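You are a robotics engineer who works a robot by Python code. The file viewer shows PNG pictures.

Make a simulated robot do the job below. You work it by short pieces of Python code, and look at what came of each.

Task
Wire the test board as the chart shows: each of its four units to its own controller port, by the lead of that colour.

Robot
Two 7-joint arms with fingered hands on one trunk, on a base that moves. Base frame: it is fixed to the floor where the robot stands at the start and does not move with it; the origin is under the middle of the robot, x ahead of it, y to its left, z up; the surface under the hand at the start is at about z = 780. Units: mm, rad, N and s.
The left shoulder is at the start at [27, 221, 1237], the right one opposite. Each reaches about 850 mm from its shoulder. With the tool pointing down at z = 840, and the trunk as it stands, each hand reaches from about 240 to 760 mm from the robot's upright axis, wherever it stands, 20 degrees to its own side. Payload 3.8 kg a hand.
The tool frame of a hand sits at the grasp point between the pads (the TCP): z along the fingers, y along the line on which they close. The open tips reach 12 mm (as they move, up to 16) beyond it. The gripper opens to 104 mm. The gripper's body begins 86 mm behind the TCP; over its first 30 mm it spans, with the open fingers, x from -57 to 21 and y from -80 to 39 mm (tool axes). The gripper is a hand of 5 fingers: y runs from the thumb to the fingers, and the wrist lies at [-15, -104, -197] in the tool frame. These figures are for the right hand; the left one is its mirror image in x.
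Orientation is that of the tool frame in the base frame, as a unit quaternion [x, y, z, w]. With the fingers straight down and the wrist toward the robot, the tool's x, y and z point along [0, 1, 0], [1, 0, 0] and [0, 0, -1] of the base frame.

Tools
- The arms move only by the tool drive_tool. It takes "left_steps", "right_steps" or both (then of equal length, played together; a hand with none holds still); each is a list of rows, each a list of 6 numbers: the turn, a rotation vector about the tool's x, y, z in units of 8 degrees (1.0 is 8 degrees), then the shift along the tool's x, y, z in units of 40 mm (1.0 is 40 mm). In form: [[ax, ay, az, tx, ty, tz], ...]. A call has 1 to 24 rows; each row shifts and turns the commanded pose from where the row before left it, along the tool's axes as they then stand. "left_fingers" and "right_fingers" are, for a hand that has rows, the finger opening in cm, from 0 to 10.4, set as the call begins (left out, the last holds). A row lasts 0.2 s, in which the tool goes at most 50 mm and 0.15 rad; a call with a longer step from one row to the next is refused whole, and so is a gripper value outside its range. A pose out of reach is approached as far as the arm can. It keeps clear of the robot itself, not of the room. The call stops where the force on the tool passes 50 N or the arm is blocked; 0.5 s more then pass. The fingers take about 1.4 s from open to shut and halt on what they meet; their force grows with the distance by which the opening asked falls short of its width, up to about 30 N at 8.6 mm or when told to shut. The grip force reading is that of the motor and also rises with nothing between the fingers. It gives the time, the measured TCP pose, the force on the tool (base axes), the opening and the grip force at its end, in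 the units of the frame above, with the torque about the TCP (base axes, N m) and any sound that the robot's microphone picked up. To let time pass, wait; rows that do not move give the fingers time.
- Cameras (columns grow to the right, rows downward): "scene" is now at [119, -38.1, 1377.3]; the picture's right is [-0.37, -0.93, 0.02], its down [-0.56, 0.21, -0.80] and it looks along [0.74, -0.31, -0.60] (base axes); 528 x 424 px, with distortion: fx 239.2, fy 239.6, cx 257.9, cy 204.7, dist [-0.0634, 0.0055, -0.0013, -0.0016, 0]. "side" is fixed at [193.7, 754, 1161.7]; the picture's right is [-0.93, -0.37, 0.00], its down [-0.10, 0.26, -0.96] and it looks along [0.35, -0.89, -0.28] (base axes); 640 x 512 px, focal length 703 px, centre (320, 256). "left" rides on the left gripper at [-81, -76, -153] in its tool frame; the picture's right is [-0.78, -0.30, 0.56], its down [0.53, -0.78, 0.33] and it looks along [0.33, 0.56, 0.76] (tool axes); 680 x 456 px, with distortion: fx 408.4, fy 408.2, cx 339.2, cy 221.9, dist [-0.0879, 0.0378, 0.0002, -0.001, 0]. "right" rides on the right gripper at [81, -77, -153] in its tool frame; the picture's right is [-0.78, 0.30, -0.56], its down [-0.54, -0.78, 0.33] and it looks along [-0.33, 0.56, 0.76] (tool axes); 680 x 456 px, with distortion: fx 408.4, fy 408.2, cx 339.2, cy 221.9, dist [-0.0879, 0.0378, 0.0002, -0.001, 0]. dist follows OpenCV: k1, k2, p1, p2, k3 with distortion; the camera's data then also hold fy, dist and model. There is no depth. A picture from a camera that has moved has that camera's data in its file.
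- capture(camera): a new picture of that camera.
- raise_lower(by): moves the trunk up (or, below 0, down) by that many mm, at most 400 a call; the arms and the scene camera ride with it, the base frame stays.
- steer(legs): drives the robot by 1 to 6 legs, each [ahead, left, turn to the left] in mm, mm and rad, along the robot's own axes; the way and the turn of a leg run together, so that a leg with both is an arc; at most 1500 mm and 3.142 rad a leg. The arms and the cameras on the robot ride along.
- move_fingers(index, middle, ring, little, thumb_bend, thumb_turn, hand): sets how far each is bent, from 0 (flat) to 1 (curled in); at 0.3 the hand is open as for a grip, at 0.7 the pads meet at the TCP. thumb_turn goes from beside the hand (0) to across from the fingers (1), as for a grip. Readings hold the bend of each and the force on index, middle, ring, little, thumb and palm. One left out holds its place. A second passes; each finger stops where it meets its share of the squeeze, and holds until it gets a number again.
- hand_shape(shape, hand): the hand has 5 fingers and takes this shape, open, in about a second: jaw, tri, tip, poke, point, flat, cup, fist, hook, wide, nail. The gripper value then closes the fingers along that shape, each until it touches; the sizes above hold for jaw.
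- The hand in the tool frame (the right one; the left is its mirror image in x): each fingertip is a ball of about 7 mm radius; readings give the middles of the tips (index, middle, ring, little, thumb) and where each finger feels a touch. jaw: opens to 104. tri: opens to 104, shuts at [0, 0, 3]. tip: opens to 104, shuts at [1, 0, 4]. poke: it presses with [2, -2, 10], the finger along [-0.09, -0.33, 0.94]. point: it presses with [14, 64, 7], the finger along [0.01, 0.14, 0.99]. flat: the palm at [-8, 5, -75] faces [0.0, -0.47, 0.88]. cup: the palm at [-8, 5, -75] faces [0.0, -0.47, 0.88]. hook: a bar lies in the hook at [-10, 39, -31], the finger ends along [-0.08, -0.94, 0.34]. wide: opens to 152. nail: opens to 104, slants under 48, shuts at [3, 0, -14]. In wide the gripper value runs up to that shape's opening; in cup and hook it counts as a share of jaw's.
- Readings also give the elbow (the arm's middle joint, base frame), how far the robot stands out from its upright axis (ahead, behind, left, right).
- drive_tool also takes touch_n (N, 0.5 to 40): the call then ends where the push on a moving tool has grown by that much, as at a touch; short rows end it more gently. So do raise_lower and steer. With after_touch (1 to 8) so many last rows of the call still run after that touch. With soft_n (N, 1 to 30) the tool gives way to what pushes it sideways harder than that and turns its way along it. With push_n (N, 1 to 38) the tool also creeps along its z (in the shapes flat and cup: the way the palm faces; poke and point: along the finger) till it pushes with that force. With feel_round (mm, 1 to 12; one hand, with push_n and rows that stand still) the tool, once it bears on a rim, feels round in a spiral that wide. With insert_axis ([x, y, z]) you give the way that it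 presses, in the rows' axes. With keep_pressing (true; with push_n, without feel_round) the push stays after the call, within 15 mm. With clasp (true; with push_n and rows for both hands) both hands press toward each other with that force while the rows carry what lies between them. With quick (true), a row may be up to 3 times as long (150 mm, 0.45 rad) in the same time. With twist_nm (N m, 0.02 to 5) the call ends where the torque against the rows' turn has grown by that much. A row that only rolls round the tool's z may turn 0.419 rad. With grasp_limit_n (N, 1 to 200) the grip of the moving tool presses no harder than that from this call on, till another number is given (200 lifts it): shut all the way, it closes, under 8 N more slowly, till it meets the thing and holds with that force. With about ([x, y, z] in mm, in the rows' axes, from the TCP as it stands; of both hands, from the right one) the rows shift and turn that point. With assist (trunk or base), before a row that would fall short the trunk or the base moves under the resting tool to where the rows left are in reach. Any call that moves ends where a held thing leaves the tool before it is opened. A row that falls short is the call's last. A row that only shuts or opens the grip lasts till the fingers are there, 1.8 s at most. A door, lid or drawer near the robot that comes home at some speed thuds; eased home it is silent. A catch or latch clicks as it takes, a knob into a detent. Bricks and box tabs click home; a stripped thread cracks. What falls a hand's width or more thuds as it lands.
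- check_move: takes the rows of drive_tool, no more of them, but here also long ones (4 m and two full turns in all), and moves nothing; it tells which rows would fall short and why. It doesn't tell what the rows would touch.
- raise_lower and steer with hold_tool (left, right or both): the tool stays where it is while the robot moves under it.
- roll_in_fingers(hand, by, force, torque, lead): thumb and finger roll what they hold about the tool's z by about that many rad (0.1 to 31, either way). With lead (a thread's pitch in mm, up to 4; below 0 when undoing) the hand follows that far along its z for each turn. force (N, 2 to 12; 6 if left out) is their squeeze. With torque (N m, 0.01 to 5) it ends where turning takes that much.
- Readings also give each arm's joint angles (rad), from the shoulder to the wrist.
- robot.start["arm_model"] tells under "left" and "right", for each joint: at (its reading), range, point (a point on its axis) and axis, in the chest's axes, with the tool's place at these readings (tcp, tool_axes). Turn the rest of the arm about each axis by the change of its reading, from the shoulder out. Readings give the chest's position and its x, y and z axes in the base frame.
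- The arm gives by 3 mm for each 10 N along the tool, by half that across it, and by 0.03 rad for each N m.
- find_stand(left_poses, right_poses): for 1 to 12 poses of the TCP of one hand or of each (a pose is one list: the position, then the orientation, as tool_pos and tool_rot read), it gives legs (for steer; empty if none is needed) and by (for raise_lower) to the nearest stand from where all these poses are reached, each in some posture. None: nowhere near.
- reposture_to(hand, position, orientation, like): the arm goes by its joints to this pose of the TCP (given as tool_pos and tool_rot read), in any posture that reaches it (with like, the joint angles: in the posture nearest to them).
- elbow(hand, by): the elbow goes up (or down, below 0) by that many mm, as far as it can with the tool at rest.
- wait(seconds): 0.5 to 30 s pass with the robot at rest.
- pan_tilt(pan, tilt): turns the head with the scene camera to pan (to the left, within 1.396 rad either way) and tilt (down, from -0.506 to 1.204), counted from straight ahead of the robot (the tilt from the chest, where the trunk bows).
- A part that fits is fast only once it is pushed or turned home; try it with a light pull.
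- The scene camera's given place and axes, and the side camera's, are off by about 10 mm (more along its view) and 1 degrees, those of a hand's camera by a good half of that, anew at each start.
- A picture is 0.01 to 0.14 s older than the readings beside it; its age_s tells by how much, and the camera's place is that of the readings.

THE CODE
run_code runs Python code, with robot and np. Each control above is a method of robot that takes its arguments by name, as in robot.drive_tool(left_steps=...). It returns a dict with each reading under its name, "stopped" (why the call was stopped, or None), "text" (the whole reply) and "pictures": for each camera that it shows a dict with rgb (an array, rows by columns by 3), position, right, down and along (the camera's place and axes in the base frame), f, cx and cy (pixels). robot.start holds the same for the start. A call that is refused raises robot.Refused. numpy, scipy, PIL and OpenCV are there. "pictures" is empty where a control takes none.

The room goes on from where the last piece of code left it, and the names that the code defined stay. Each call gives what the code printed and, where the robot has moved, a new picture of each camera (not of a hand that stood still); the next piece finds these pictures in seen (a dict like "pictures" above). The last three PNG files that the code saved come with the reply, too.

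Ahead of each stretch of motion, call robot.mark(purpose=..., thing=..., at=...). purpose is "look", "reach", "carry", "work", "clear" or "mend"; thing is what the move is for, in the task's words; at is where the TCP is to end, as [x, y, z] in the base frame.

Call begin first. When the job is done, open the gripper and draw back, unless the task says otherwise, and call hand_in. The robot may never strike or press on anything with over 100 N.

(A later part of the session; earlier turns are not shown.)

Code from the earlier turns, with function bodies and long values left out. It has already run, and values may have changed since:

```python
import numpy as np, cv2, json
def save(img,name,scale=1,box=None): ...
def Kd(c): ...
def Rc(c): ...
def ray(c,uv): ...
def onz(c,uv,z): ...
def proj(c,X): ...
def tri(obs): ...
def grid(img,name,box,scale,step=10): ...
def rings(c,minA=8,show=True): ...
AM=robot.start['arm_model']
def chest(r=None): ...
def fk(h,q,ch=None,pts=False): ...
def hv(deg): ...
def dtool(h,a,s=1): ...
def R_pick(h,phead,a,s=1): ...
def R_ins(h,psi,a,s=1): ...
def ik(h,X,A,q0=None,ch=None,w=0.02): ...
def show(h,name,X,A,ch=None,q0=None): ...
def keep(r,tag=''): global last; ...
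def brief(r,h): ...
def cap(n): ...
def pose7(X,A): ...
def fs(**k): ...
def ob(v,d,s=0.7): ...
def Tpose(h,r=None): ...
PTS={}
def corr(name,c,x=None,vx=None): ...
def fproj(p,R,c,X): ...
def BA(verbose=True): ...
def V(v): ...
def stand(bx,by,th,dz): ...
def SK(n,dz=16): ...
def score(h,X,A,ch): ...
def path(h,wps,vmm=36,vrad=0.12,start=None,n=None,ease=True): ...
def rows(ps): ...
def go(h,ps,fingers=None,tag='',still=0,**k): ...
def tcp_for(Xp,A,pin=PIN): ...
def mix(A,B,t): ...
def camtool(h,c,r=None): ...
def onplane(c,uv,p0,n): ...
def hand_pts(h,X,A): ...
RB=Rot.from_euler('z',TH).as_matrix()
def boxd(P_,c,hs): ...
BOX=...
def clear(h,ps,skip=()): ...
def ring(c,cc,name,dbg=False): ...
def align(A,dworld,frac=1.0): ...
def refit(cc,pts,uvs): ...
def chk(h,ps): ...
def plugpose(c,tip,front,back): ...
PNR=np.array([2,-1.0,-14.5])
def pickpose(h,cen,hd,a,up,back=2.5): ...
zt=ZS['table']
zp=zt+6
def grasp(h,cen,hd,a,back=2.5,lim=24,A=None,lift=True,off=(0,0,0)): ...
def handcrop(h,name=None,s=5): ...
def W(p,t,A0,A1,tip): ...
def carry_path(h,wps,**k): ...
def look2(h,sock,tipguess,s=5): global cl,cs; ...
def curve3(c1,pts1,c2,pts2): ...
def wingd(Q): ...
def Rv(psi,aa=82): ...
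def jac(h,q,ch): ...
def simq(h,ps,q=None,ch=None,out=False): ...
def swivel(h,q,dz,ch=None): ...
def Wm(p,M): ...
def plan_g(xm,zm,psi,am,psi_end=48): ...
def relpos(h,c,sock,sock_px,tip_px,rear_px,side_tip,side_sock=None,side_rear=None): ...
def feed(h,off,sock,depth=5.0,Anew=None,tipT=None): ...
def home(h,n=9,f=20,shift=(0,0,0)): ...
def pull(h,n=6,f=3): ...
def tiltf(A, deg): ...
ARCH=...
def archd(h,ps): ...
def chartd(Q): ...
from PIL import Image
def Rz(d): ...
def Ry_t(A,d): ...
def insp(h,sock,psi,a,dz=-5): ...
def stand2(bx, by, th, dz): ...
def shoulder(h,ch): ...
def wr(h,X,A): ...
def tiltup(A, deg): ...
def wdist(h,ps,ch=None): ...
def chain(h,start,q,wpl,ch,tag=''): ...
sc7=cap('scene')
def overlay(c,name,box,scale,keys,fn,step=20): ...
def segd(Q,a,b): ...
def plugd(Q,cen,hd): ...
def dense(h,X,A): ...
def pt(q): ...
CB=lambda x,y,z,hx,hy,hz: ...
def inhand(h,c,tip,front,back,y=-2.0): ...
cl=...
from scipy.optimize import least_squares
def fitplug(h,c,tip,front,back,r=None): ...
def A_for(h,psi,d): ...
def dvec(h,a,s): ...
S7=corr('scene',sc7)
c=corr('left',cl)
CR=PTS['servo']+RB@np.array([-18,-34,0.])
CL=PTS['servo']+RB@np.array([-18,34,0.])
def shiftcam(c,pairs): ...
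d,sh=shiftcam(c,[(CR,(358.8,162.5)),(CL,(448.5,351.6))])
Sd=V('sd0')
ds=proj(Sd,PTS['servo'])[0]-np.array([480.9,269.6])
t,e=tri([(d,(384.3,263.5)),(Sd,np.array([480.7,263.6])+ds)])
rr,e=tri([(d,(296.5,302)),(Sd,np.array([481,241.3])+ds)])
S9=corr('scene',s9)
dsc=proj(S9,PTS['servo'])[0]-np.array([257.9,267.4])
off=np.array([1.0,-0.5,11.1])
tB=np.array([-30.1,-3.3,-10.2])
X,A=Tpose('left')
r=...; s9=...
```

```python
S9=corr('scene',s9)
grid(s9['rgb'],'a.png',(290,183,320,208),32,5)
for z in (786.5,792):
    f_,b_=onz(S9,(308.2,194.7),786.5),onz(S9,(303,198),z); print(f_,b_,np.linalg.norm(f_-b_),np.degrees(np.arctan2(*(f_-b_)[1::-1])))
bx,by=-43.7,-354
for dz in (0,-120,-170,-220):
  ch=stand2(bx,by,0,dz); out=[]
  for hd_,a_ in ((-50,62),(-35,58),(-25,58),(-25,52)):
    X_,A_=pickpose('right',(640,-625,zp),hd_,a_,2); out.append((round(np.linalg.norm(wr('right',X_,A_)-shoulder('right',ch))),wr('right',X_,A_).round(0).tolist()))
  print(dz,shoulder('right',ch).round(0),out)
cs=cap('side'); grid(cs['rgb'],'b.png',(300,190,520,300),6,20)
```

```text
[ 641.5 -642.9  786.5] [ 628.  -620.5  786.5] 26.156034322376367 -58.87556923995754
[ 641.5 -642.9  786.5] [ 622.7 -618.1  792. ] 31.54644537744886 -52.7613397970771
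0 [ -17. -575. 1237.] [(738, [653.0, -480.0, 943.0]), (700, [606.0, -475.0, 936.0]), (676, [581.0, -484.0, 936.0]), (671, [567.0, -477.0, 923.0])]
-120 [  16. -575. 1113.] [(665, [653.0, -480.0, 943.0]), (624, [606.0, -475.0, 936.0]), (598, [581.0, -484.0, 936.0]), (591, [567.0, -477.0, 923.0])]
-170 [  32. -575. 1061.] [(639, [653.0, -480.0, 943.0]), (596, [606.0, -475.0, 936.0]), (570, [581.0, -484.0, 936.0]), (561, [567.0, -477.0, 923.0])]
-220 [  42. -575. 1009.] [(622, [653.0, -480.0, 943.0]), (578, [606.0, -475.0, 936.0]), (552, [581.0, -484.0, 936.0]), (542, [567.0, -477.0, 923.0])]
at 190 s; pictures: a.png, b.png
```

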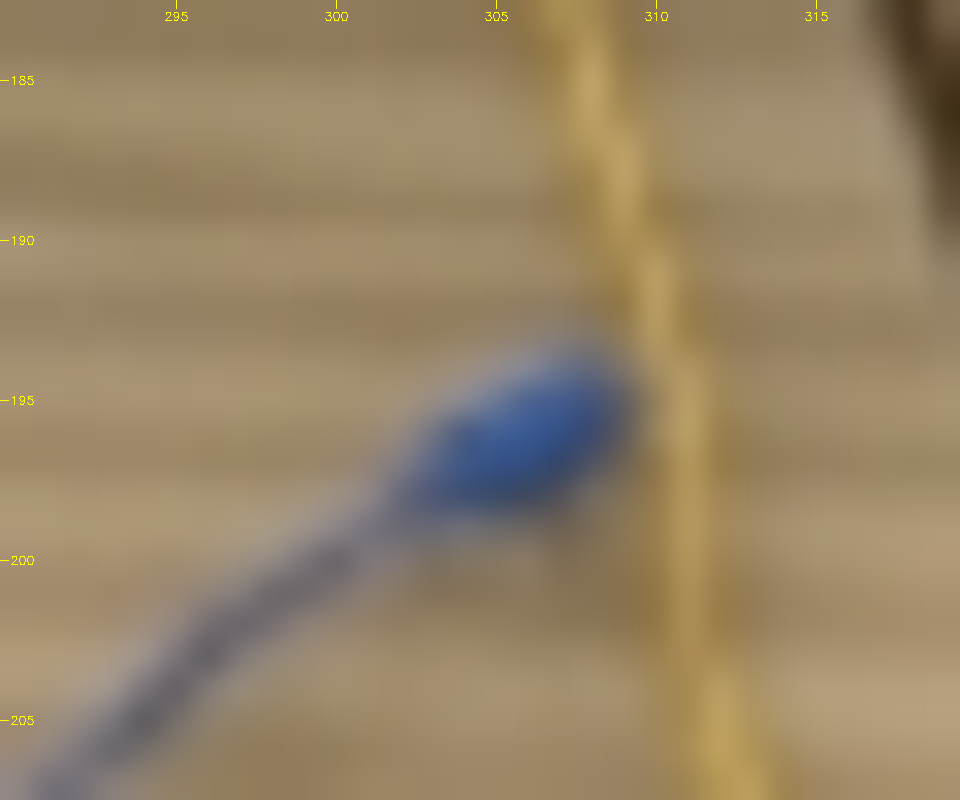

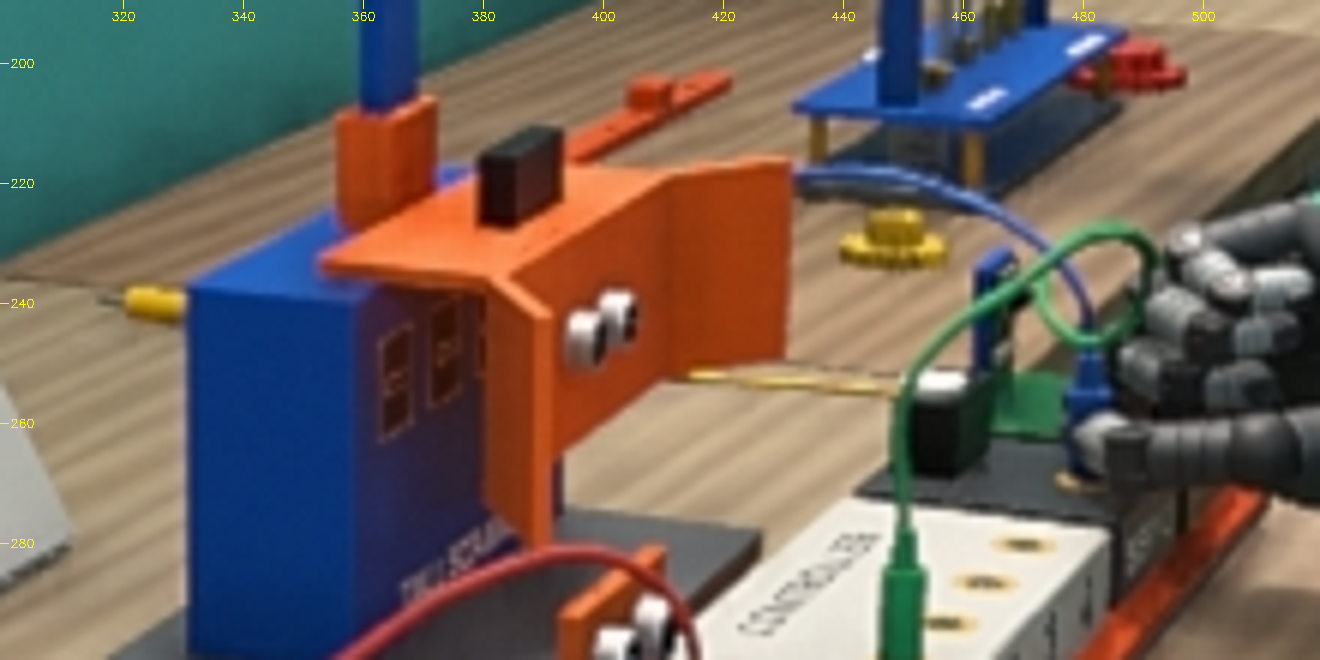

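```python
BOX['blS']=(PTS['servo']+[0,0,19],np.array([6,6,19.]))
X,A=Tpose('left'); zb=-A[:,2].copy(); zb[2]=0; zb/=np.linalg.norm(zb)
ApL=R_pick('left',-73,65)
w1=(X+zb*24+[0,0,18],tiltup(A,7))
wps=[(np.array([350,-428,915.]),mix(A,ApL,0.22)),(np.array([385,-385,1010.]),mix(A,ApL,0.5)),(np.array([450,-240,1080.]),mix(A,ApL,0.85)),(np.array([500,-100,1100.]),ApL)]
pl=[(X,A)]*4+[(X+zb*10+[0,0,5],tiltup(A,2.5))]+path('left',wps,start=w1,n=19,ease=False)
rw=np.array(rows(pl)); print(len(rw),'max step',np.linalg.norm(rw[:,3:],axis=1).max()*40,np.radians(np.linalg.norm(rw[:,:3],axis=1).max()*8))
chk('left',pl); tl=simq('left',pl,out=True); clear('left',pl[6:]); print(archd('left',pl),wdist('left',pl)); print([t[1].round(0).tolist() for t in tl[::4]])
XR,AR=Tpose('right'); AlR=R_pick('right',-22,62); XlR=np.array([615,-635,1035.])
pr=[(XR,AR)]*11+path('right',[(np.array([530,-800,1000.]),mix(AR,AlR,0.5)),(XlR,AlR)],n=13)
chk('right',pr); tr=simq('right',pr,out=True); clear('right',pr); print(wdist('right',pr))
chL=stand2(-43.7,-354,0,-170)
# trunk lowering, then the way down
q=tr[-1][0]
for dz in (-40,-80,-120,-170):
    ch=stand2(-43.7,-354,0,dz); t=simq('right',[(0,0),(XlR+[0,0,dz],AlR)],q=q,ch=ch); q=t[-1][0]
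print(np.round(q,2),t[-1][1])
pk=pickpose('right',(635,-630,zp),-25,60,2)
p1,q1=chain('right',(XlR+[0,0,-170],AlR),q,[pk],chL,'pick'); clear('right',p1)
```

```text
24 max step 36.91905459624914 0.12306882433301741
24 rows: every row is in reach
end q [0.62, 0.64, -0.1, 1.93, 0.75, -1.59, 0.8] elbow [ 134.   40. 1058.] max err 0 max j2 0.64 min margin 0.25
{'blS': (23, 0, 0)}
[24, 24, 24, 24, 28, 28, 24, 32, 43, 59, 69, 78, 87, 96, 102, 107, 115, 127, 141, 155, 173, 196, 218, 243, 269] (319, 491)
[[189.0, -104.0, 1034.0], [191.0, -92.0, 1038.0], [182.0, -91.0, 1029.0], [182.0, -68.0, 1035.0], [168.0, -29.0, 1038.0], [143.0, 16.0, 1044.0]]
24 rows: every row is in reach
end q [1.25, 0.26, -0.89, 0.94, 0.12, -1.93, 2.36] elbow [ 257. -628. 1152.] max err 0 max j2 1.41 min margin 0.07
{}
(468, 580)
[ 1.3  0.4 -0.8  1.3  0.1 -2.   2.4] [ 286.6 -666.9  946.8]
pick 4 rows; end q [1.26, 0.3, -0.91, 1.04, 0.09, -1.91, 2.54] elbow [ 286. -638.  927.] err 17 j2 max 0.39 margin 0.00 dq 0.09 wd (530, 568) min elbow z 927
{'table': (0, 4, 13)}
at 190 s; pictures: scene, side
```

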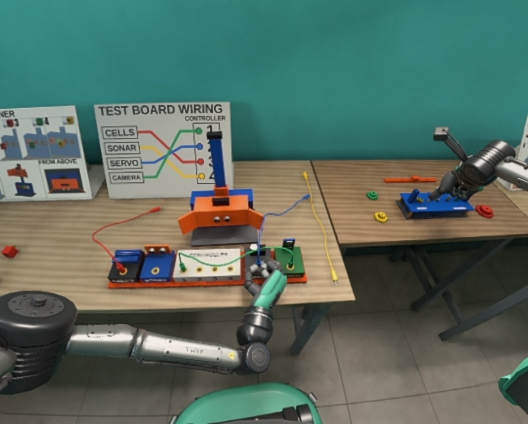

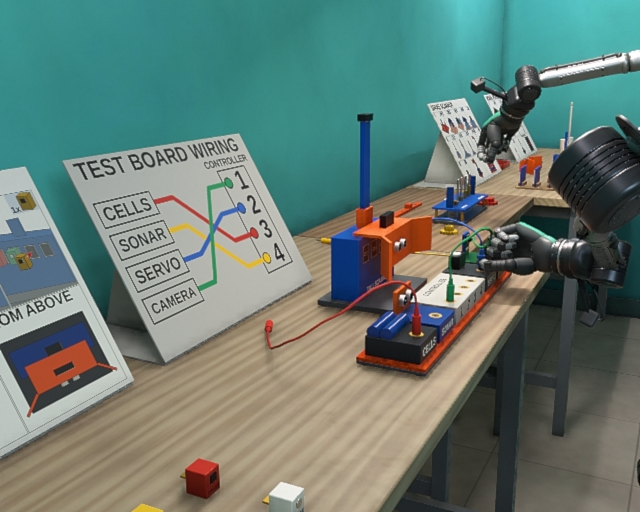

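```python
m=AM['right']; TA=np.array(m['tool_axes']).T
print('roll axis in tool',TA.T@np.array(m['axis'][6]),'pt',TA.T@(np.array(m['point'][6])-np.array(m['tcp'])),TA.T@(np.array(m['point'][5])-np.array(m['tcp'])))
def postures(h,X,A,ch,q0):
    q,e,ea=ik(h,X,A,q0,ch,w=0.005)
    if e+ea>2: return 'no (%.0f,%.0f)'%(e,ea)
    out=[]
    for dz in (-60,0,50,100,150):
        qq,el=(swivel(h,q,dz,ch) if dz else (q,jac(h,q,ch)[3])); out.append((np.round(qq,1).tolist(),el.round(0).tolist()))
    return out
for bx,dz in ((-43.7,-170),(0,-120),(0,-80)):
  ch=stand2(bx,-354,0,dz)
  for hd_,a_ in ((-25,60),(-15,60),(-20,52)):
    X_,A_=pickpose('right',(635,-630,zp),hd_,a_,2)
    print(bx,dz,hd_,a_,'d %.0f'%np.linalg.norm(wr('right',X_,A_)-shoulder('right',ch)))
    P_=postures('right',X_,A_,ch,[1.3,0.6,-1.2,1.0,0.4,-1.7,2.5])
    if isinstance(P_,str): print(P_)
    else:
        for p in P_[::2]: print('    ',p)
```

```text
roll axis in tool [-0.   0.6  0.8] pt [ -14.9  -71.4 -153.4] [ -15.  -104.4 -197.2]
-43.7 -170 -25 60 d 568
     ([1.0, -0.1, -0.1, 1.0, -0.8, -1.8, 2.1], [260.0, -538.0, 879.0])
     ([1.0, -0.1, -0.1, 1.0, -0.8, -1.8, 2.1], [260.0, -538.0, 879.0])
     ([1.0, -0.1, -0.1, 1.0, -0.8, -1.8, 2.1], [260.0, -538.0, 879.0])
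-43.7 -170 -15 60 d 544
     ([0.9, -0.1, -0.1, 1.2, -0.8, -1.7, 2.0], [242.0, -553.0, 857.0])
     ([0.9, -0.1, -0.1, 1.2, -0.8, -1.7, 2.0], [242.0, -553.0, 857.0])
     ([0.9, -0.1, -0.1, 1.2, -0.8, -1.7, 2.0], [242.0, -553.0, 857.0])
-43.7 -170 -20 52 d 542
     ([0.9, -0.1, -0.2, 1.2, -0.8, -1.7, 2.1], [234.0, -547.0, 850.0])
     ([1.1, 0.3, -0.9, 1.2, -0.1, -1.9, 2.5], [265.0, -653.0, 900.0])
     ([1.6, 0.5, -1.6, 1.2, 0.6, -1.7, 2.9], [297.0, -686.0, 1001.0])
0 -120 -25 60 d 555
     ([0.8, -0.1, -0.1, 1.1, -0.8, -1.7, 2.2], [258.0, -542.0, 898.0])
     ([0.8, -0.1, -0.1, 1.1, -0.8, -1.7, 2.2], [258.0, -542.0, 898.0])
     ([0.8, -0.1, -0.1, 1.1, -0.8, -1.7, 2.2], [258.0, -542.0, 898.0])
0 -120 -15 60 d 531
     ([0.7, -0.0, -0.2, 1.3, -0.8, -1.7, 2.0], [238.0, -556.0, 880.0])
     ([1.0, 0.4, -0.8, 1.3, -0.0, -1.8, 2.4], [271.0, -666.0, 930.0])
     ([1.4, 0.5, -1.6, 1.3, 0.6, -1.7, 2.8], [311.0, -702.0, 1030.0])
0 -120 -20 52 d 532
     ([0.7, -0.1, -0.2, 1.3, -0.8, -1.6, 2.2], [230.0, -552.0, 875.0])
     ([1.0, 0.4, -0.9, 1.3, -0.1, -1.8, 2.6], [269.0, -661.0, 925.0])
     ([1.4, 0.5, -1.6, 1.3, 0.5, -1.7, 3.0], [311.0, -695.0, 1019.0])
0 -80 -25 60 d 580
     ([0.8, -0.1, -0.2, 0.9, -0.8, -1.6, 2.3], [256.0, -549.0, 950.0])
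     ([1.1, 0.3, -1.1, 0.9, 0.2, -1.7, 2.7], [290.0, -634.0, 1000.0])
     ([1.5, 0.3, -2.0, 0.9, 1.0, -1.5, 3.0], [327.0, -638.0, 1089.0])
0 -80 -15 60 d 557
     ([0.7, -0.0, -0.2, 1.1, -0.7, -1.5, 2.1], [232.0, -556.0, 927.0])
     ([1.0, 0.4, -0.9, 1.1, 0.0, -1.7, 2.5], [268.0, -656.0, 978.0])
     ([1.5, 0.4, -1.8, 1.1, 0.8, -1.5, 2.9], [313.0, -674.0, 1079.0])
0 -80 -20 52 d 559
     ([0.7, -0.1, -0.2, 1.1, -0.8, -1.5, 2.3], [226.0, -550.0, 923.0])
     ([1.0, 0.3, -1.0, 1.1, -0.0, -1.7, 2.7], [267.0, -650.0, 975.0])
     ([1.3, 0.4, -1.6, 1.1, 0.5, -1.6, 3.0], [302.0, -670.0, 1043.0])
at 190 s; pictures: none, as the robot has not moved
```

```python
S7=corr('scene',sc7)
print('leg foot',onz(S7,(738/2.5,882/2.5),0),onz(S7,(728/2.5,878/2.5),0))
for p in ((560,975),(680,958),(740,968),(790,995),(480,1000)): print('base edge',[onz(S7,np.array(p)/2.5,z).round(0).tolist() for z in (150,250)])
```

```text
leg foot [ 313.4 -626.1    0. ] [ 323.6 -607.7    0. ]
base edge [[192.0, -277.0, 150.0], [183.0, -285.0, 250.0]]
base edge [[189.0, -476.0, 150.0], [180.0, -468.0, 250.0]]
base edge [[160.0, -572.0, 150.0], [154.0, -556.0, 250.0]]
base edge [[111.0, -644.0, 150.0], [108.0, -622.0, 250.0]]
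base edge [[174.0, -147.0, 150.0], [166.0, -167.0, 250.0]]
at 190 s; pictures: none, as the robot has not moved
```

```python
wps=[(np.array([350,-428,912.]),mix(A,ApL,0.2)),(np.array([385,-385,990.]),mix(A,ApL,0.45)),(np.array([440,-250,1020.]),mix(A,ApL,0.8)),(np.array([480,-100,1020.]),ApL)]
pl=[(X,A)]*4+[(X+zb*10+[0,0,5],tiltup(A,2.5))]+path('left',wps,start=w1,n=17,ease=False)
rw=np.array(rows(pl)); mr=np.radians(np.linalg.norm(rw[:,:3],axis=1).max()*8); print(len(rw),'max step',np.linalg.norm(rw[:,3:],axis=1).max()*40,mr)
tl=simq('left',pl,out=True); clear('left',pl[6:]); print(archd('left',pl),wdist('left',pl))
AlR=R_pick('right',-18,62); XlR=np.array([572,-635,955.])
pr=[(XR,AR)]*11+path('right',[(np.array([505,-790,955.]),mix(AR,AlR,0.5)),(XlR,AlR)],n=12)
tr=simq('right',pr,out=True); clear('right',pr); print(wdist('right',pr),len(pr),len(pl))
r=robot.check_move(left_steps=rows(pl),right_steps=rows(pr)); print(r['text'].split('\n')[0])
if 'every row is in reach' in r['text'] and mr<0.15:
    robot.mark(purpose='clear',thing='blue lead at SERVO',at=[480,-100,1020])
    r=keep(robot.drive_tool(left_steps=rows(pl),right_steps=rows(pr),left_fingers=2.5,right_fingers=2.4),'clear L')
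    print(r['time_s'],r['stopped'],r['left_tool_pos'],r['right_tool_pos'],r['right_joint angles'],r['right_elbow'],r['left_elbow'])
    cr=cap('right'); Image.fromarray(cr['rgb']).resize((1360,912),Image.LANCZOS).save('a.png')
```

```text
22 max step 39.68403322561128 0.13227893537920177
end q [0.43, 0.96, -0.28, 2.01, 0.86, -1.21, 1.0] elbow [  72.  103. 1089.] max err 0 max j2 0.96 min margin 0.26
{}
[24, 24, 24, 24, 28, 28, 25, 35, 49, 63, 70, 77, 82, 80, 79, 82, 89, 96, 108, 126, 149, 177, 205] (321, 491)
end q [1.01, 0.4, -0.9, 1.24, 0.12, -1.92, 2.45] elbow [ 220. -667. 1095.] max err 0 max j2 1.41 min margin 0.09
{}
(456, 539) 24 23
Traceback (most recent call last):
  File "code139", line 8, in <module>
    r=robot.check_move(left_steps=rows(pl),right_steps=rows(pr)); print(r['text'].split('\n')[0])
Refused: give rows for one hand, or as many for the one as for the other
at 190 s; pictures: none, as the robot has not moved
```

```python
AlR=R_pick('right',-10,62)
pr=[(XR,AR)]*12+path('right',[(np.array([505,-790,955.]),mix(AR,AlR,0.5)),(XlR,AlR)],n=10)
tr=simq('right',pr,out=True); print(len(pr),len(pl))
r=robot.check_move(left_steps=rows(pl),right_steps=rows(pr)); print(r['text'].split('\n')[0])
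if 'every row is in reach' in r['text'] and mr<0.15:
    robot.mark(purpose='clear',thing='blue lead at SERVO',at=[480,-100,1020])
    r=keep(robot.drive_tool(left_steps=rows(pl),right_steps=rows(pr),left_fingers=2.5,right_fingers=2.4),'clear L')
    print(r['time_s'],r['stopped'],r['left_tool_pos'],r['right_tool_pos'],r['right_joint angles'],r['right_elbow'],r['left_elbow'])
    cr=cap('right'); Image.fromarray(cr['rgb']).resize((1360,912),Image.LANCZOS).save('a.png')
```

```text
end q [0.97, 0.47, -0.9, 1.36, 0.13, -1.85, 2.36] elbow [ 208. -687. 1090.] max err 0 max j2 1.41 min margin 0.15
23 23
every row is in reach
196.4 None [482.5, -101.7, 1021.8] [572.8, -634.8, 955.6] [0.977, 0.475, -0.908, 1.354, 0.14, -1.857, 2.36] [210.7, -683.7, 1090.6] [76.0, 96.7, 1079.8]
at 196 s; pictures: scene, right, left, side, a.png
```

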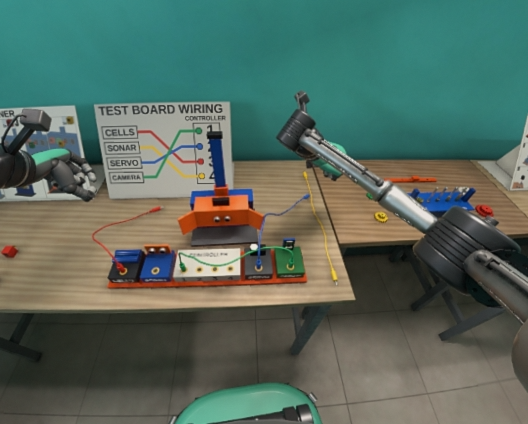

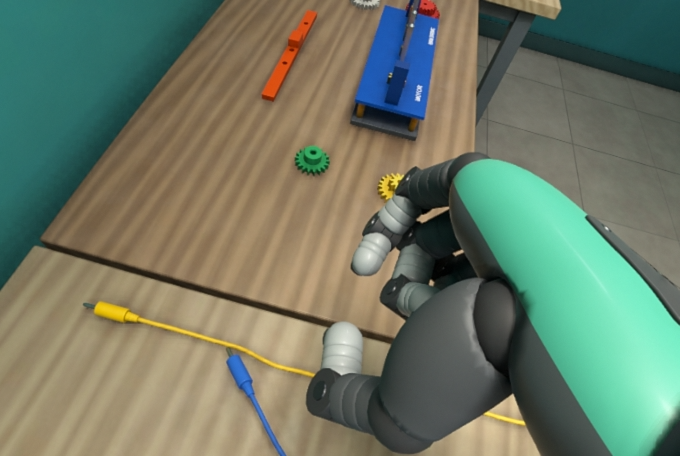

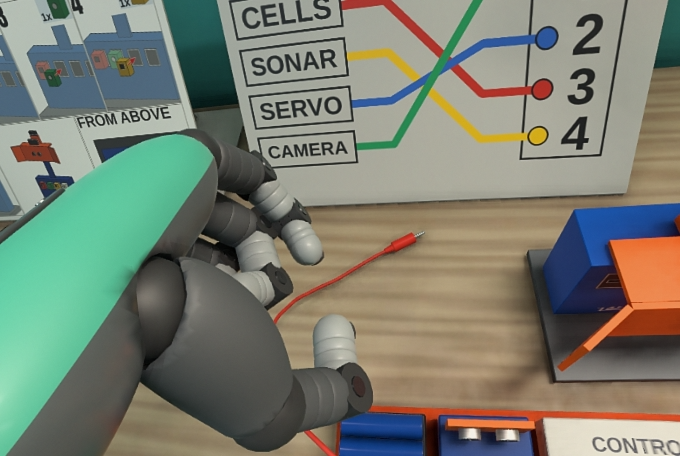

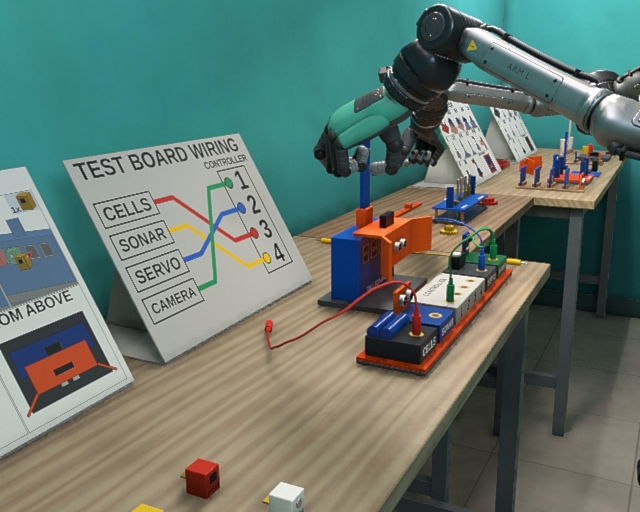

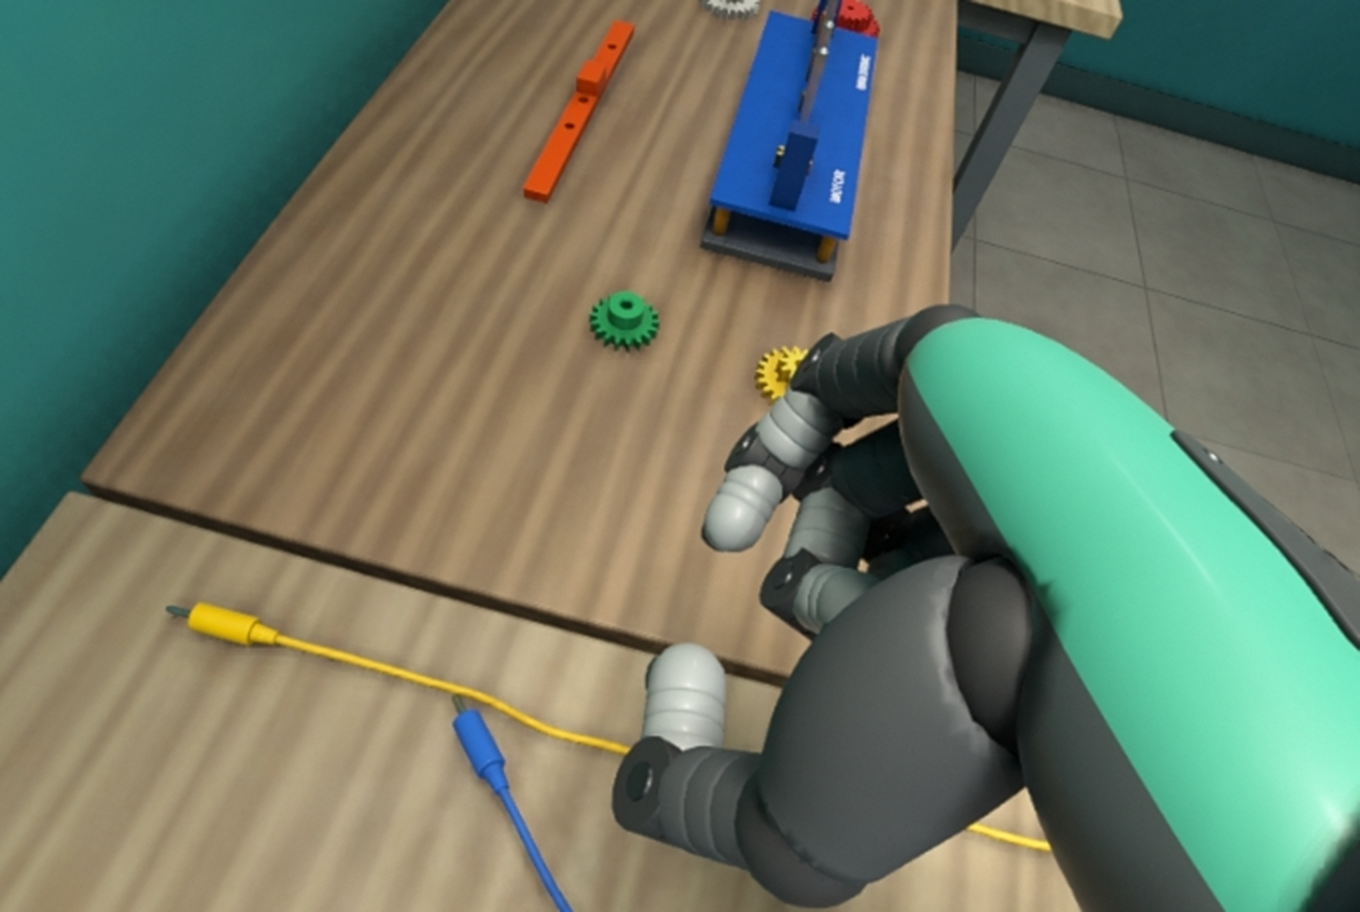

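```python
s10=cap('scene'); S10=corr('scene',s10); c=corr('right',cr); rB1=c
grid(cr['rgb'],'a.png',(205,330,305,456),9)
print('tip on table',onz(c,(228.5,348),zt+2))
for n,p,q in (('front',(233.5,358.5),(307.6,195)),('back',(245,382),(303.8,197.6))): print(n,tri([(c,p),(S10,q)]))
# cord points: for scene pixels along the cord find the best match on the hand-camera cord
cordR=np.array([(251.5,396),(258,411),(266,428),(275,443),(284,455)],float)
from scipy.interpolate import interp1d
cr_=interp1d(np.arange(5),cordR.T)(np.linspace(0,4,80)).T
for q in ((301,199.5),(298,201.7),(295.5,203.7),(292,207)):
    best=min((tri([(c,p),(S10,q)]) for p in cr_),key=lambda t:t[1][0]); print(q,best)
```

```text
tip on table [ 646.6 -654.   782.5]
front (array([ 640.4, -643.3,  785.7]), [2.3, 2.3])
back (array([ 626.7, -625.9,  788.6]), [2.8, 2.8])
(301, 199.5) (array([ 609.4, -606.8,  799. ]), [0.0, 0.0])
(298, 201.7) (array([ 597.8, -593.1,  802.2]), [0.0, 0.0])
(295.5, 203.7) (array([ 585.8, -581.4,  806.6]), [0.3, 0.3])
(292, 207) (array([ 587.2, -577.5,  789.5]), [5.4, 5.4])
at 196 s; pictures: a.png
```

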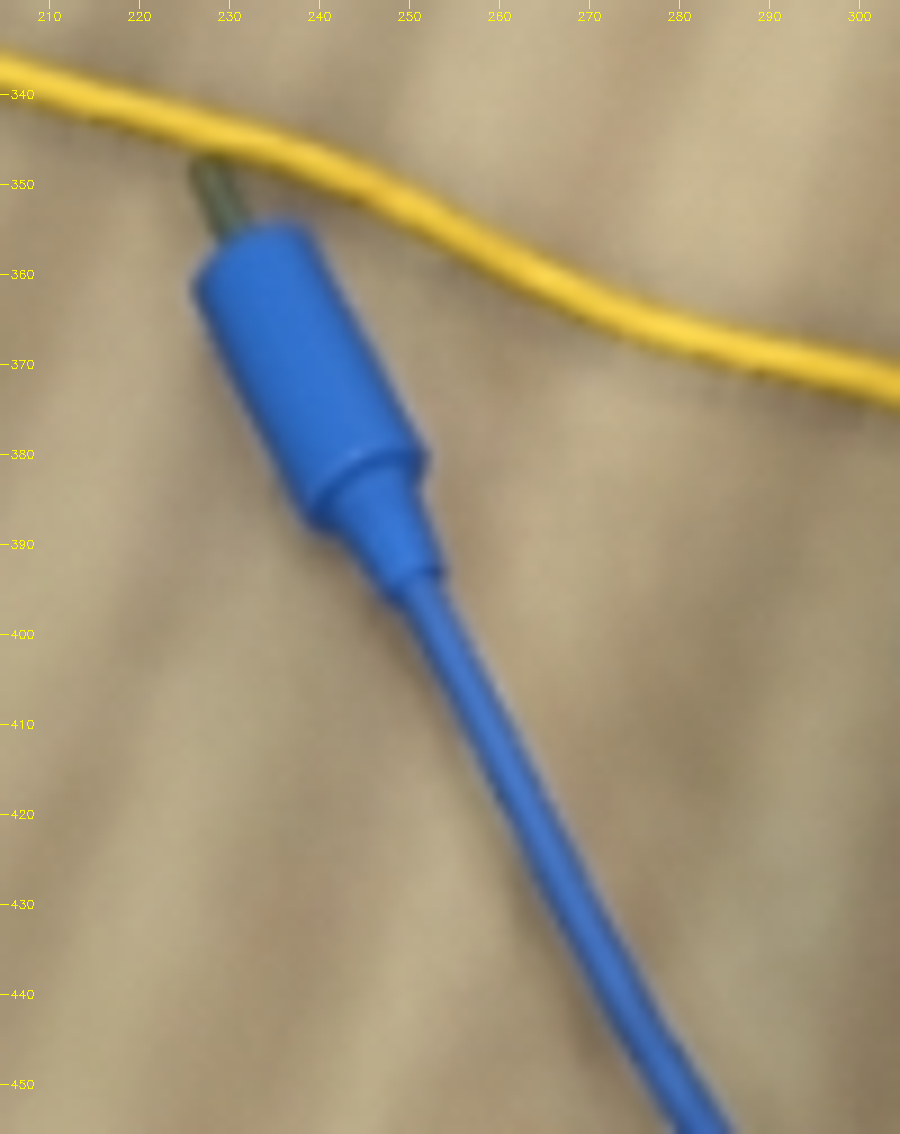

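```python
robot.mark(purpose='reach',thing='blue lead',at=[616,-635,860])
r=keep(robot.steer(legs=[[44,0,0]]),'steer'); print(r['stopped'],r['robot x, y, heading'],r['chest position'],r['right_tool_pos'],r['left_tool_pos'])
if not r['stopped']:
    r=keep(robot.raise_lower(by=-95),'lower'); print(r['text'])
cr=cap('right'); grid(cr['rgb'],'a.png',(240,290,400,456),6)
```

```text
None [0.3, -350.2, -0.002] [-13.9, -352.9, 1241.7] [616.0, -634.2, 956.1] [526.8, -100.7, 1021.4]
time_s: 199.8
left_tool_pos: [524.8, -101.9, 928.4]
left_tool_rot: [0.583, 0.783, -0.129, 0.173]
left_ft_force: [0.8, -0.1, -0.5]
left_torque: [-0.01, 0.05, -0.01]
left_gripper_width: 25.4
left_finger_force: 0.0
left_shape: nail
left_bend: [0.71, 0.93, 0.95, 0.96, 0.5, 1.0]
left_finger forces: [0.0, 0.0, 0.0, 0.1, 0.0, 0.0]
left_fingertips: [[-2.3, 19.6, -13.6], [9.2, -4.0, -48.4], [25.0, -7.0, -54.9], [35.6, -7.6, -62.1], [-2.5, -20.3, -14.6]]
left_joint angles: [0.394, 0.878, -0.105, 2.107, 0.82, -1.318, 0.944]
left_elbow: [129.9, 89.6, 962.8]
right_tool_pos: [617.0, -634.5, 862.5]
right_tool_rot: [0.967, -0.082, 0.239, 0.019]
right_ft_force: [-0.3, 0.7, -0.5]
right_torque: [0.0, 0.01, 0.0]
right_gripper_width: 24.5
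right_finger_force: 0.0
right_shape: nail
right_bend: [0.71, 0.93, 0.95, 0.96, 0.5, 1.0]
right_finger forces: [0.0, 0.0, 0.1, 0.0, 0.0, 0.1]
right_fingertips: [[3.1, 18.9, -14.3], [-8.4, -3.2, -46.5], [-24.9, -7.5, -56.4], [-37.4, -8.6, -61.9], [1.5, -20.4, -15.1]]
right_joint angles: [0.747, 0.176, -0.353, 1.506, -0.457, -1.868, 1.96]
right_elbow: [240.7, -612.6, 917.1]
trunk travel left (down, up): [-218.0, 238.0]
robot x, y, heading: [0.2, -350.2, -0.002]
stands out: [628.0, 375.0, 523.0, 341.0]
chest position: [12.4, -353.5, 1145.6]
chest axes: [[0.9889, 0.0001, -0.1487], [-0.0001, 1.0, 0.0], [0.1487, 0.0, 0.9889]]
head pan, tilt: [-0.15, 0.75]
stops so far: 3
at 200 s; pictures: scene, right, left, side, a.png
```

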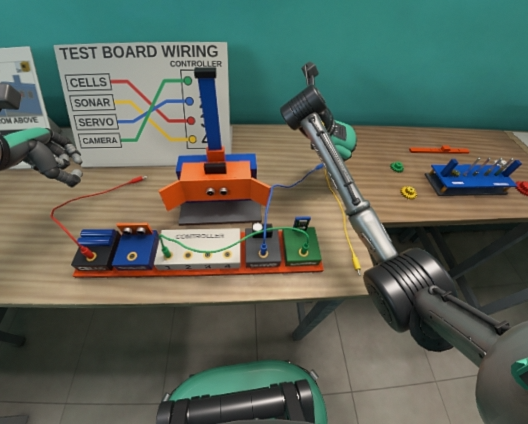

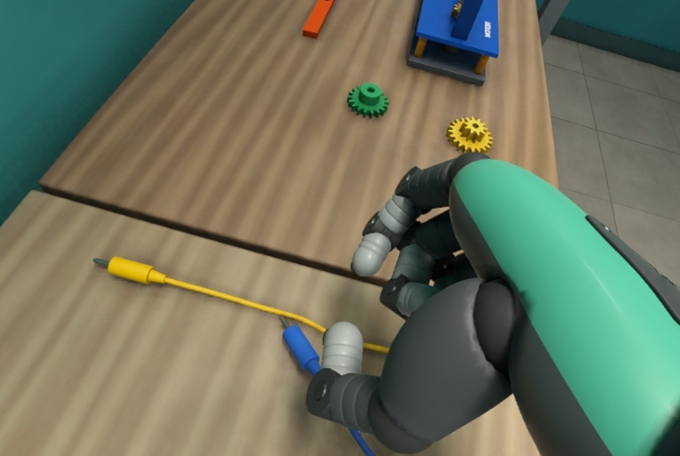

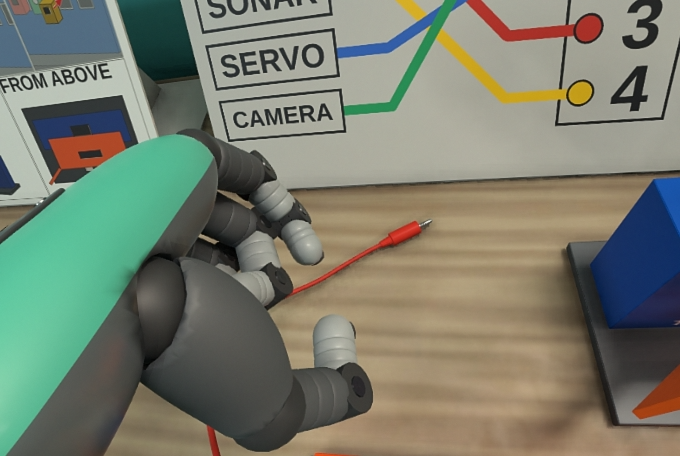

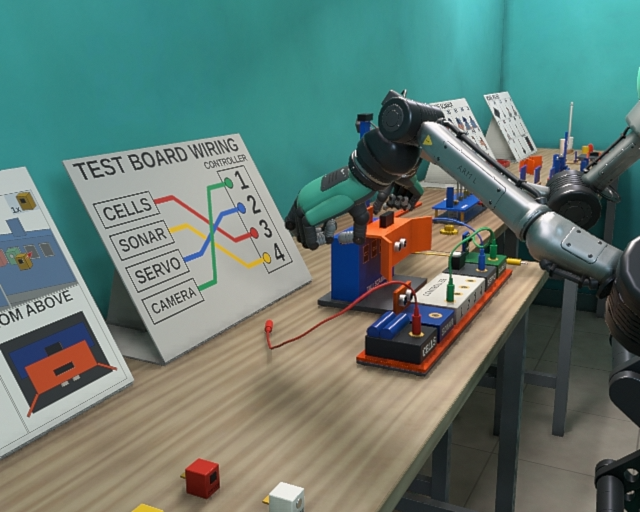

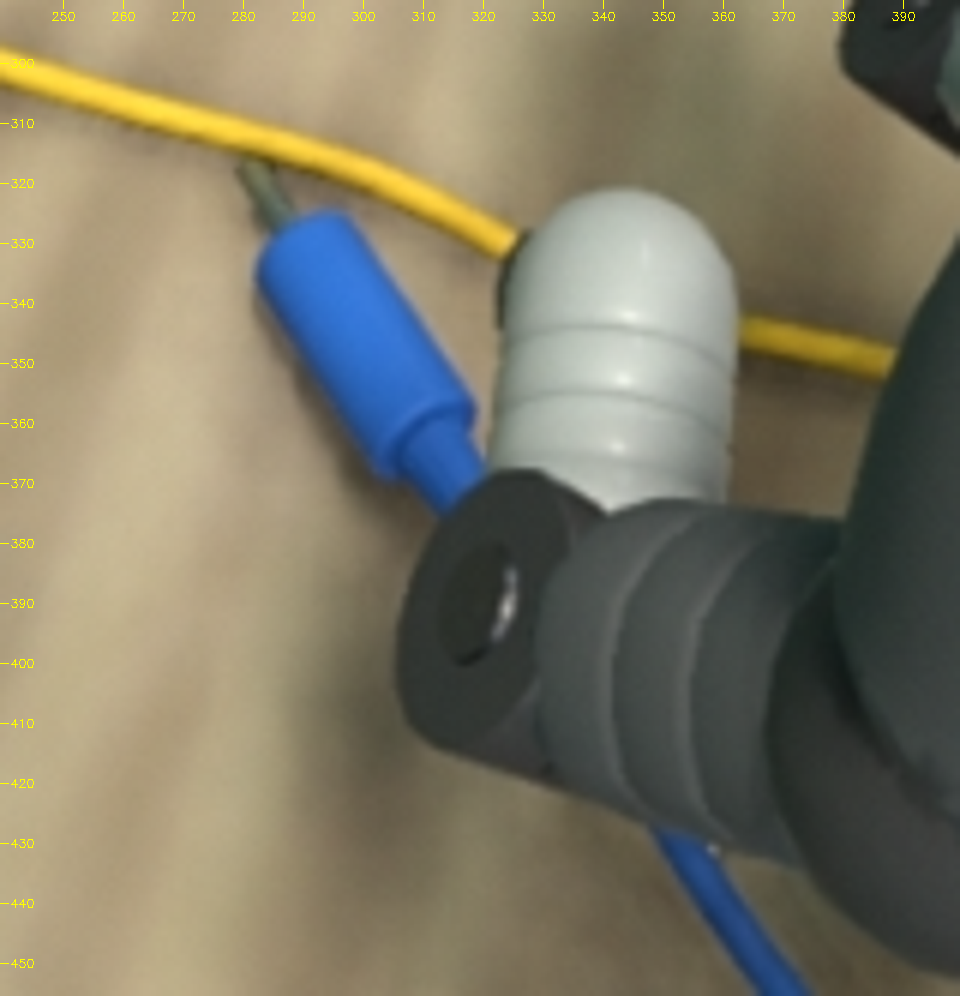

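```python
rB2=corr('right',cr)
def fitworld(views,x0,tiptable=True):
    def model(x):
        hd_,pt_=np.radians(x[3:5]); d=np.array([np.cos(hd_)*np.cos(pt_),np.sin(hd_)*np.cos(pt_),-np.sin(pt_)]); return x[:3],d
    def f(x):
        cen,d=model(x); out=[]
        for i,(c,obs) in enumerate(views):
            sh=x[5+2*(i-1):7+2*(i-1)] if i else np.zeros(2)
            for s_,u in obs: out.append(proj(c,cen+d*s_)[0]-np.array(u)+sh)
        low=min((cen+d*25.5)[2]-2,(cen+d*13)[2]-6*np.cos(np.radians(x[4])),(cen-d*13)[2]-6*np.cos(np.radians(x[4])))
        return np.r_[np.concatenate(out),(low-zt)*2,x[5:]*0.4]
    s=least_squares(f,np.r_[x0,np.zeros(2*(len(views)-1))]); print(s.x.round(1),'res',s.fun.round(1)); return s.x[:3],s.x[3],s.x[4]
v1=(rB1,[(27.5,(227.7,347.5)),(13,(232.5,359.5)),(-13,(245.2,384)),(-24,(251,394.5))])
v2=(rB2,[(27.5,(280.5,317)),(13,(290,331.5)),(-13,(311,363))])
bF,hbF,pbF=fitworld([v2,v1],[631,-632,790,-55,12])
print('yellow cord',[onz(rB2,p,zt+1.5).round(0).tolist() for p in ((240,300),(280,313),(300,319),(323,330),(364,344.5),(388,350))])
BLUE=np.array([(373,-430,857),(378,-431,880),(400,-433,897),(440,-440,903),(470,-455,897),(510,-490,870),(550,-540,830),(586,-581,806),(610,-607,797)],float)
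def armclear(h,tr,ps):
    out={}
    for (q,el,_),(X,A) in zip(tr,ps[1:]):
        w=wr(h,X,A); t=np.linspace(0,1,12)[:,None]; Q=el*(1-t)+w*t; r=np.interp(t[:,0],[0,0.15,0.4,0.85,1],[62,48,38,33,48])
        for n,(c,hs) in BOX.items(): out[n]=min(out.get(n,999),round(float((boxd(Q,c,hs)-r).min())))
        for n,C in (('green',ARCH),('blue',BLUE)): out[n]=min(out.get(n,999),round(float((np.linalg.norm(Q[:,None]-C[None],axis=2)-r[:,None]).min())))
    print('arm',{k:v for k,v in out.items() if v<40})
for hd_,a_ in ((-22,62),(-28,62),(-28,68),(-35,64)):
    pk=pickpose('right',bF,hd_,a_,3); p=path('right',[pk]); chk('right',p); t=simq('right',p,out=True); armclear('right',t,p)
```

```text
[ 631.2 -635.4  792.4  -50.8   22.7   -1.1    0.2] res [-0.2 -0.1  0.4  0.6 -0.4 -0.5 -0.6 -0.3  0.8  0.1  0.1 -0.2 -0.1  0.4  0.  -0.4  0.1]
yellow cord [[675.0, -661.0, 782.0], [648.0, -657.0, 782.0], [635.0, -656.0, 782.0], [619.0, -652.0, 782.0], [592.0, -647.0, 782.0], [576.0, -646.0, 782.0]]
4 rows: every row is in reach
end q [0.82, 0.06, -0.35, 1.08, -0.53, -1.74, 2.27] elbow [ 256. -583.  929.] max err 0 max j2 0.16 min margin 0.17
arm {'pcb': 31, 'scan': 38, 'green': 37}
4 rows: every row is in reach
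end q [0.88, 0.02, -0.33, 0.97, -0.56, -1.77, 2.36] elbow [ 268. -572.  942.] max err 0 max j2 0.15 min margin 0.16
arm {'pcb': 36, 'scan': 34, 'green': 38}
4 rows: every row is in reach
end q [0.95, 0.01, -0.3, 0.88, -0.51, -1.8, 2.29] elbow [ 281. -569.  956.] max err 0 max j2 0.15 min margin 0.15
arm {}
5 rows: every row is in reach
end q [0.99, -0.02, -0.28, 0.78, -0.56, -1.8, 2.45] elbow [ 288. -559.  966.] max err 0 max j2 0.15 min margin 0.14
arm {}
at 200 s; pictures: scene, side
```

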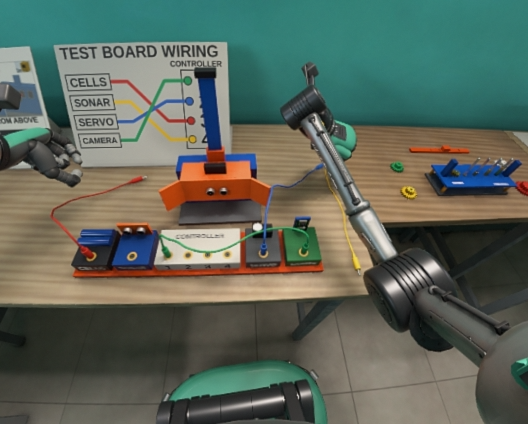

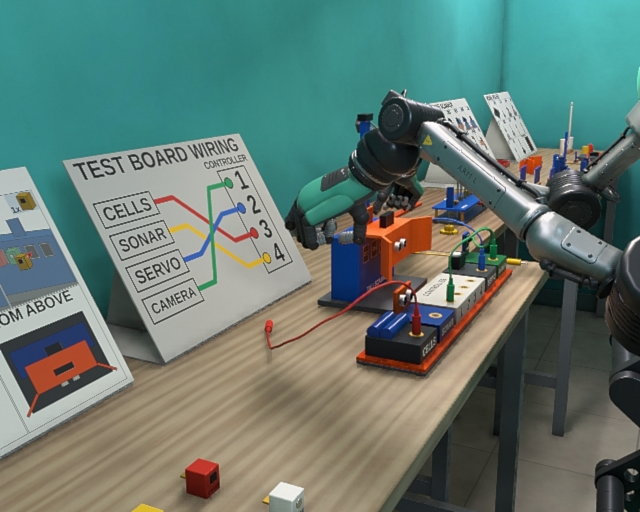

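```python
def airpose(h,cen,hdP,pit,hd_,a_,up,back=2.5,dz=-0.7):
    d=np.array([np.cos(np.radians(hdP))*np.cos(np.radians(pit)),np.sin(np.radians(hdP))*np.cos(np.radians(pit)),-np.sin(np.radians(pit))])
    p=np.array(cen)-d*back+[0,0,up+dz]; A=R_pick(h,hd_,a_); pn=PNR*np.array([1 if h=='right' else -1,1,1])
    return tcp_for(p,A,pn),A
pk=airpose('right',bF,hbF,pbF,-30,78,0); pp=airpose('right',bF,hbF,pbF,-30,78,22)
p=path('right',[pp],vmm=25,vrad=0.1); ok=chk('right',p+[pk]); t=simq('right',p+[pk],out=True); armclear('right',t,p+[pk])
Q,rr=dense('right',*pk); print('to blue cord',(np.linalg.norm(Q[:,None]-interp1d(np.arange(9),BLUE.T)(np.linspace(0,8,60)).T[None],axis=2)-rr[:,None]).min().round(0))
if ok:
    r=go('right',p,None,'pre blueF'); print(r['right_joint angles'])
    cr=cap('right'); grid(cr['rgb'],'a.png',(260,230,420,390),6)
```

```text
7 rows: every row is in reach
end q [1.12, -0.02, -0.24, 0.6, -0.45, -1.81, 2.24] elbow [ 310. -561. 1000.] max err 0 max j2 0.15 min margin 0.09
arm {}
to blue cord 10.0
pre blueF t 201.5 stopped: None | pos [ 630.3 -634.5  797.8] err [ 0.1  0.5 -2.2] rot err deg 0.44 F [0.6, -0.7, -0.1] w 24.5 grip 0.0
["right joints allow a turn about the tool's z of: [0.175, -4.014]", 'stops so far: 3']
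[1.103, -0.012, -0.236, 0.698, -0.461, -1.883, 2.206]
at 201 s; pictures: scene, right, side, a.png
```

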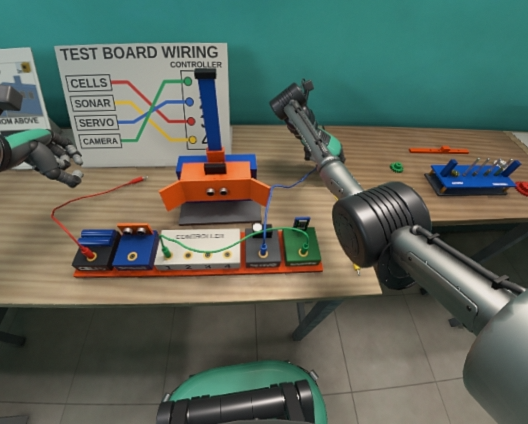

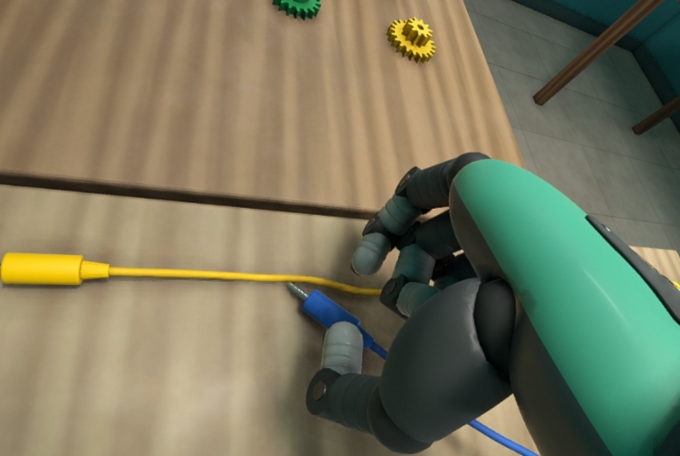

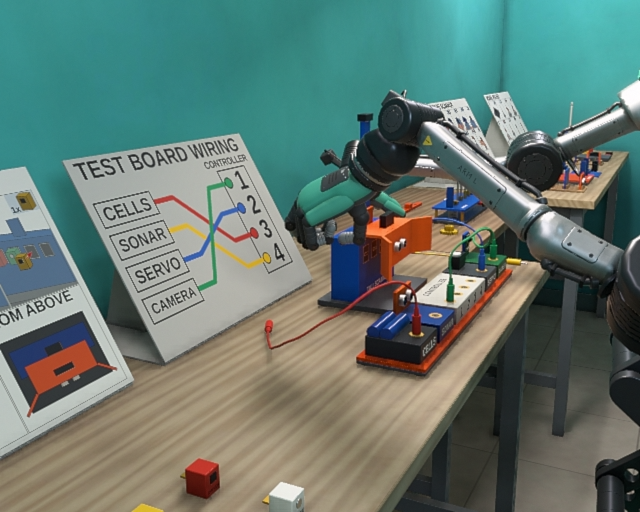

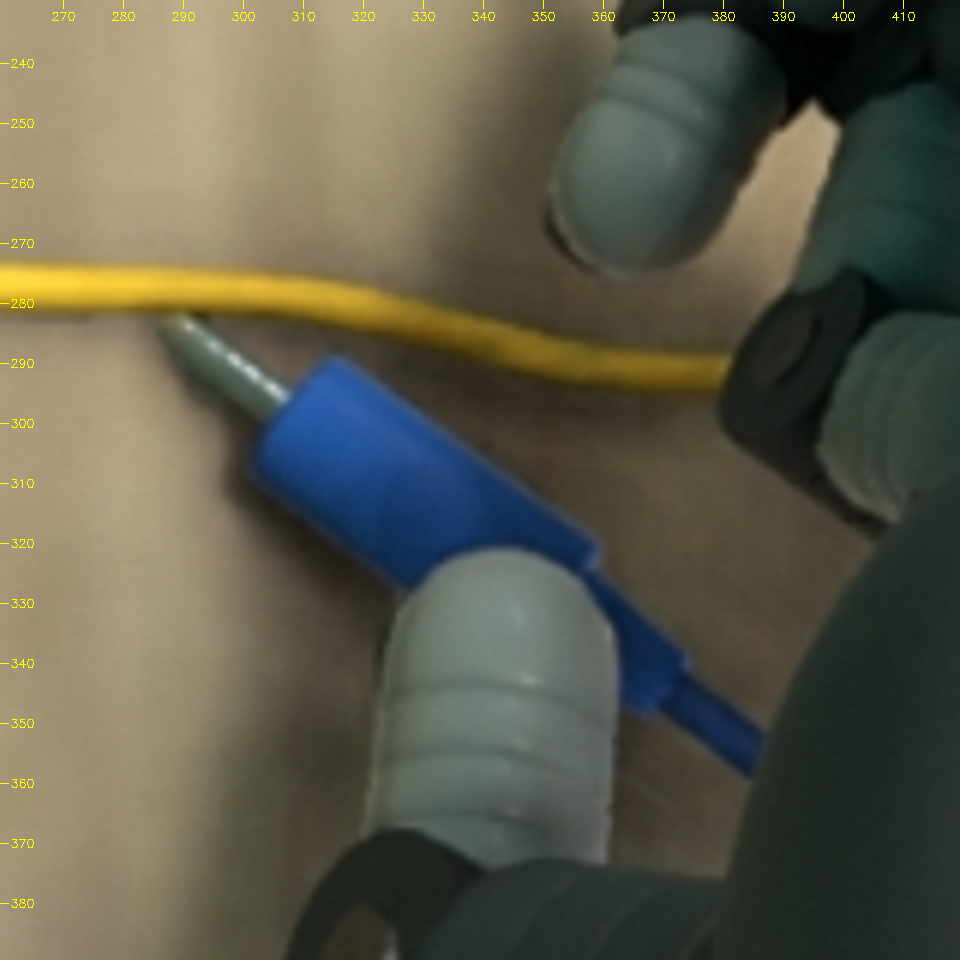

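```python
rB3=corr('right',cr)
v3=(rB3,[(27.5,(287,282)),(13,(308.7,298)),(-13,(352,330.5)),(-24,(370.5,343.5))])
bF,hbF,pbF=fitworld([v3,v2,v1],[631,-635,792,-51,22])
pk=airpose('right',bF,hbF,pbF,-30,78,0,back=2.0); X,A=Tpose('right'); print(pk[0]-X)
```

```text
[ 633.  -633.1  791.7  -51.9   22.5    3.3   -3.1    1.8   -2.3] res [-2.1 -1.1 -0.6 -0.3  0.8 -0.6  2.5  0.8  0.3 -0.4  0.4  0.7 -1.2  0.3 -0.1 -0.7  0.9 -0.  -0.3  0.2 -0.8  1.  -1.1  1.3 -1.2  0.7 -0.9]
[  2.    1.5 -20.6]
at 201 s; pictures: none, as the robot has not moved
```

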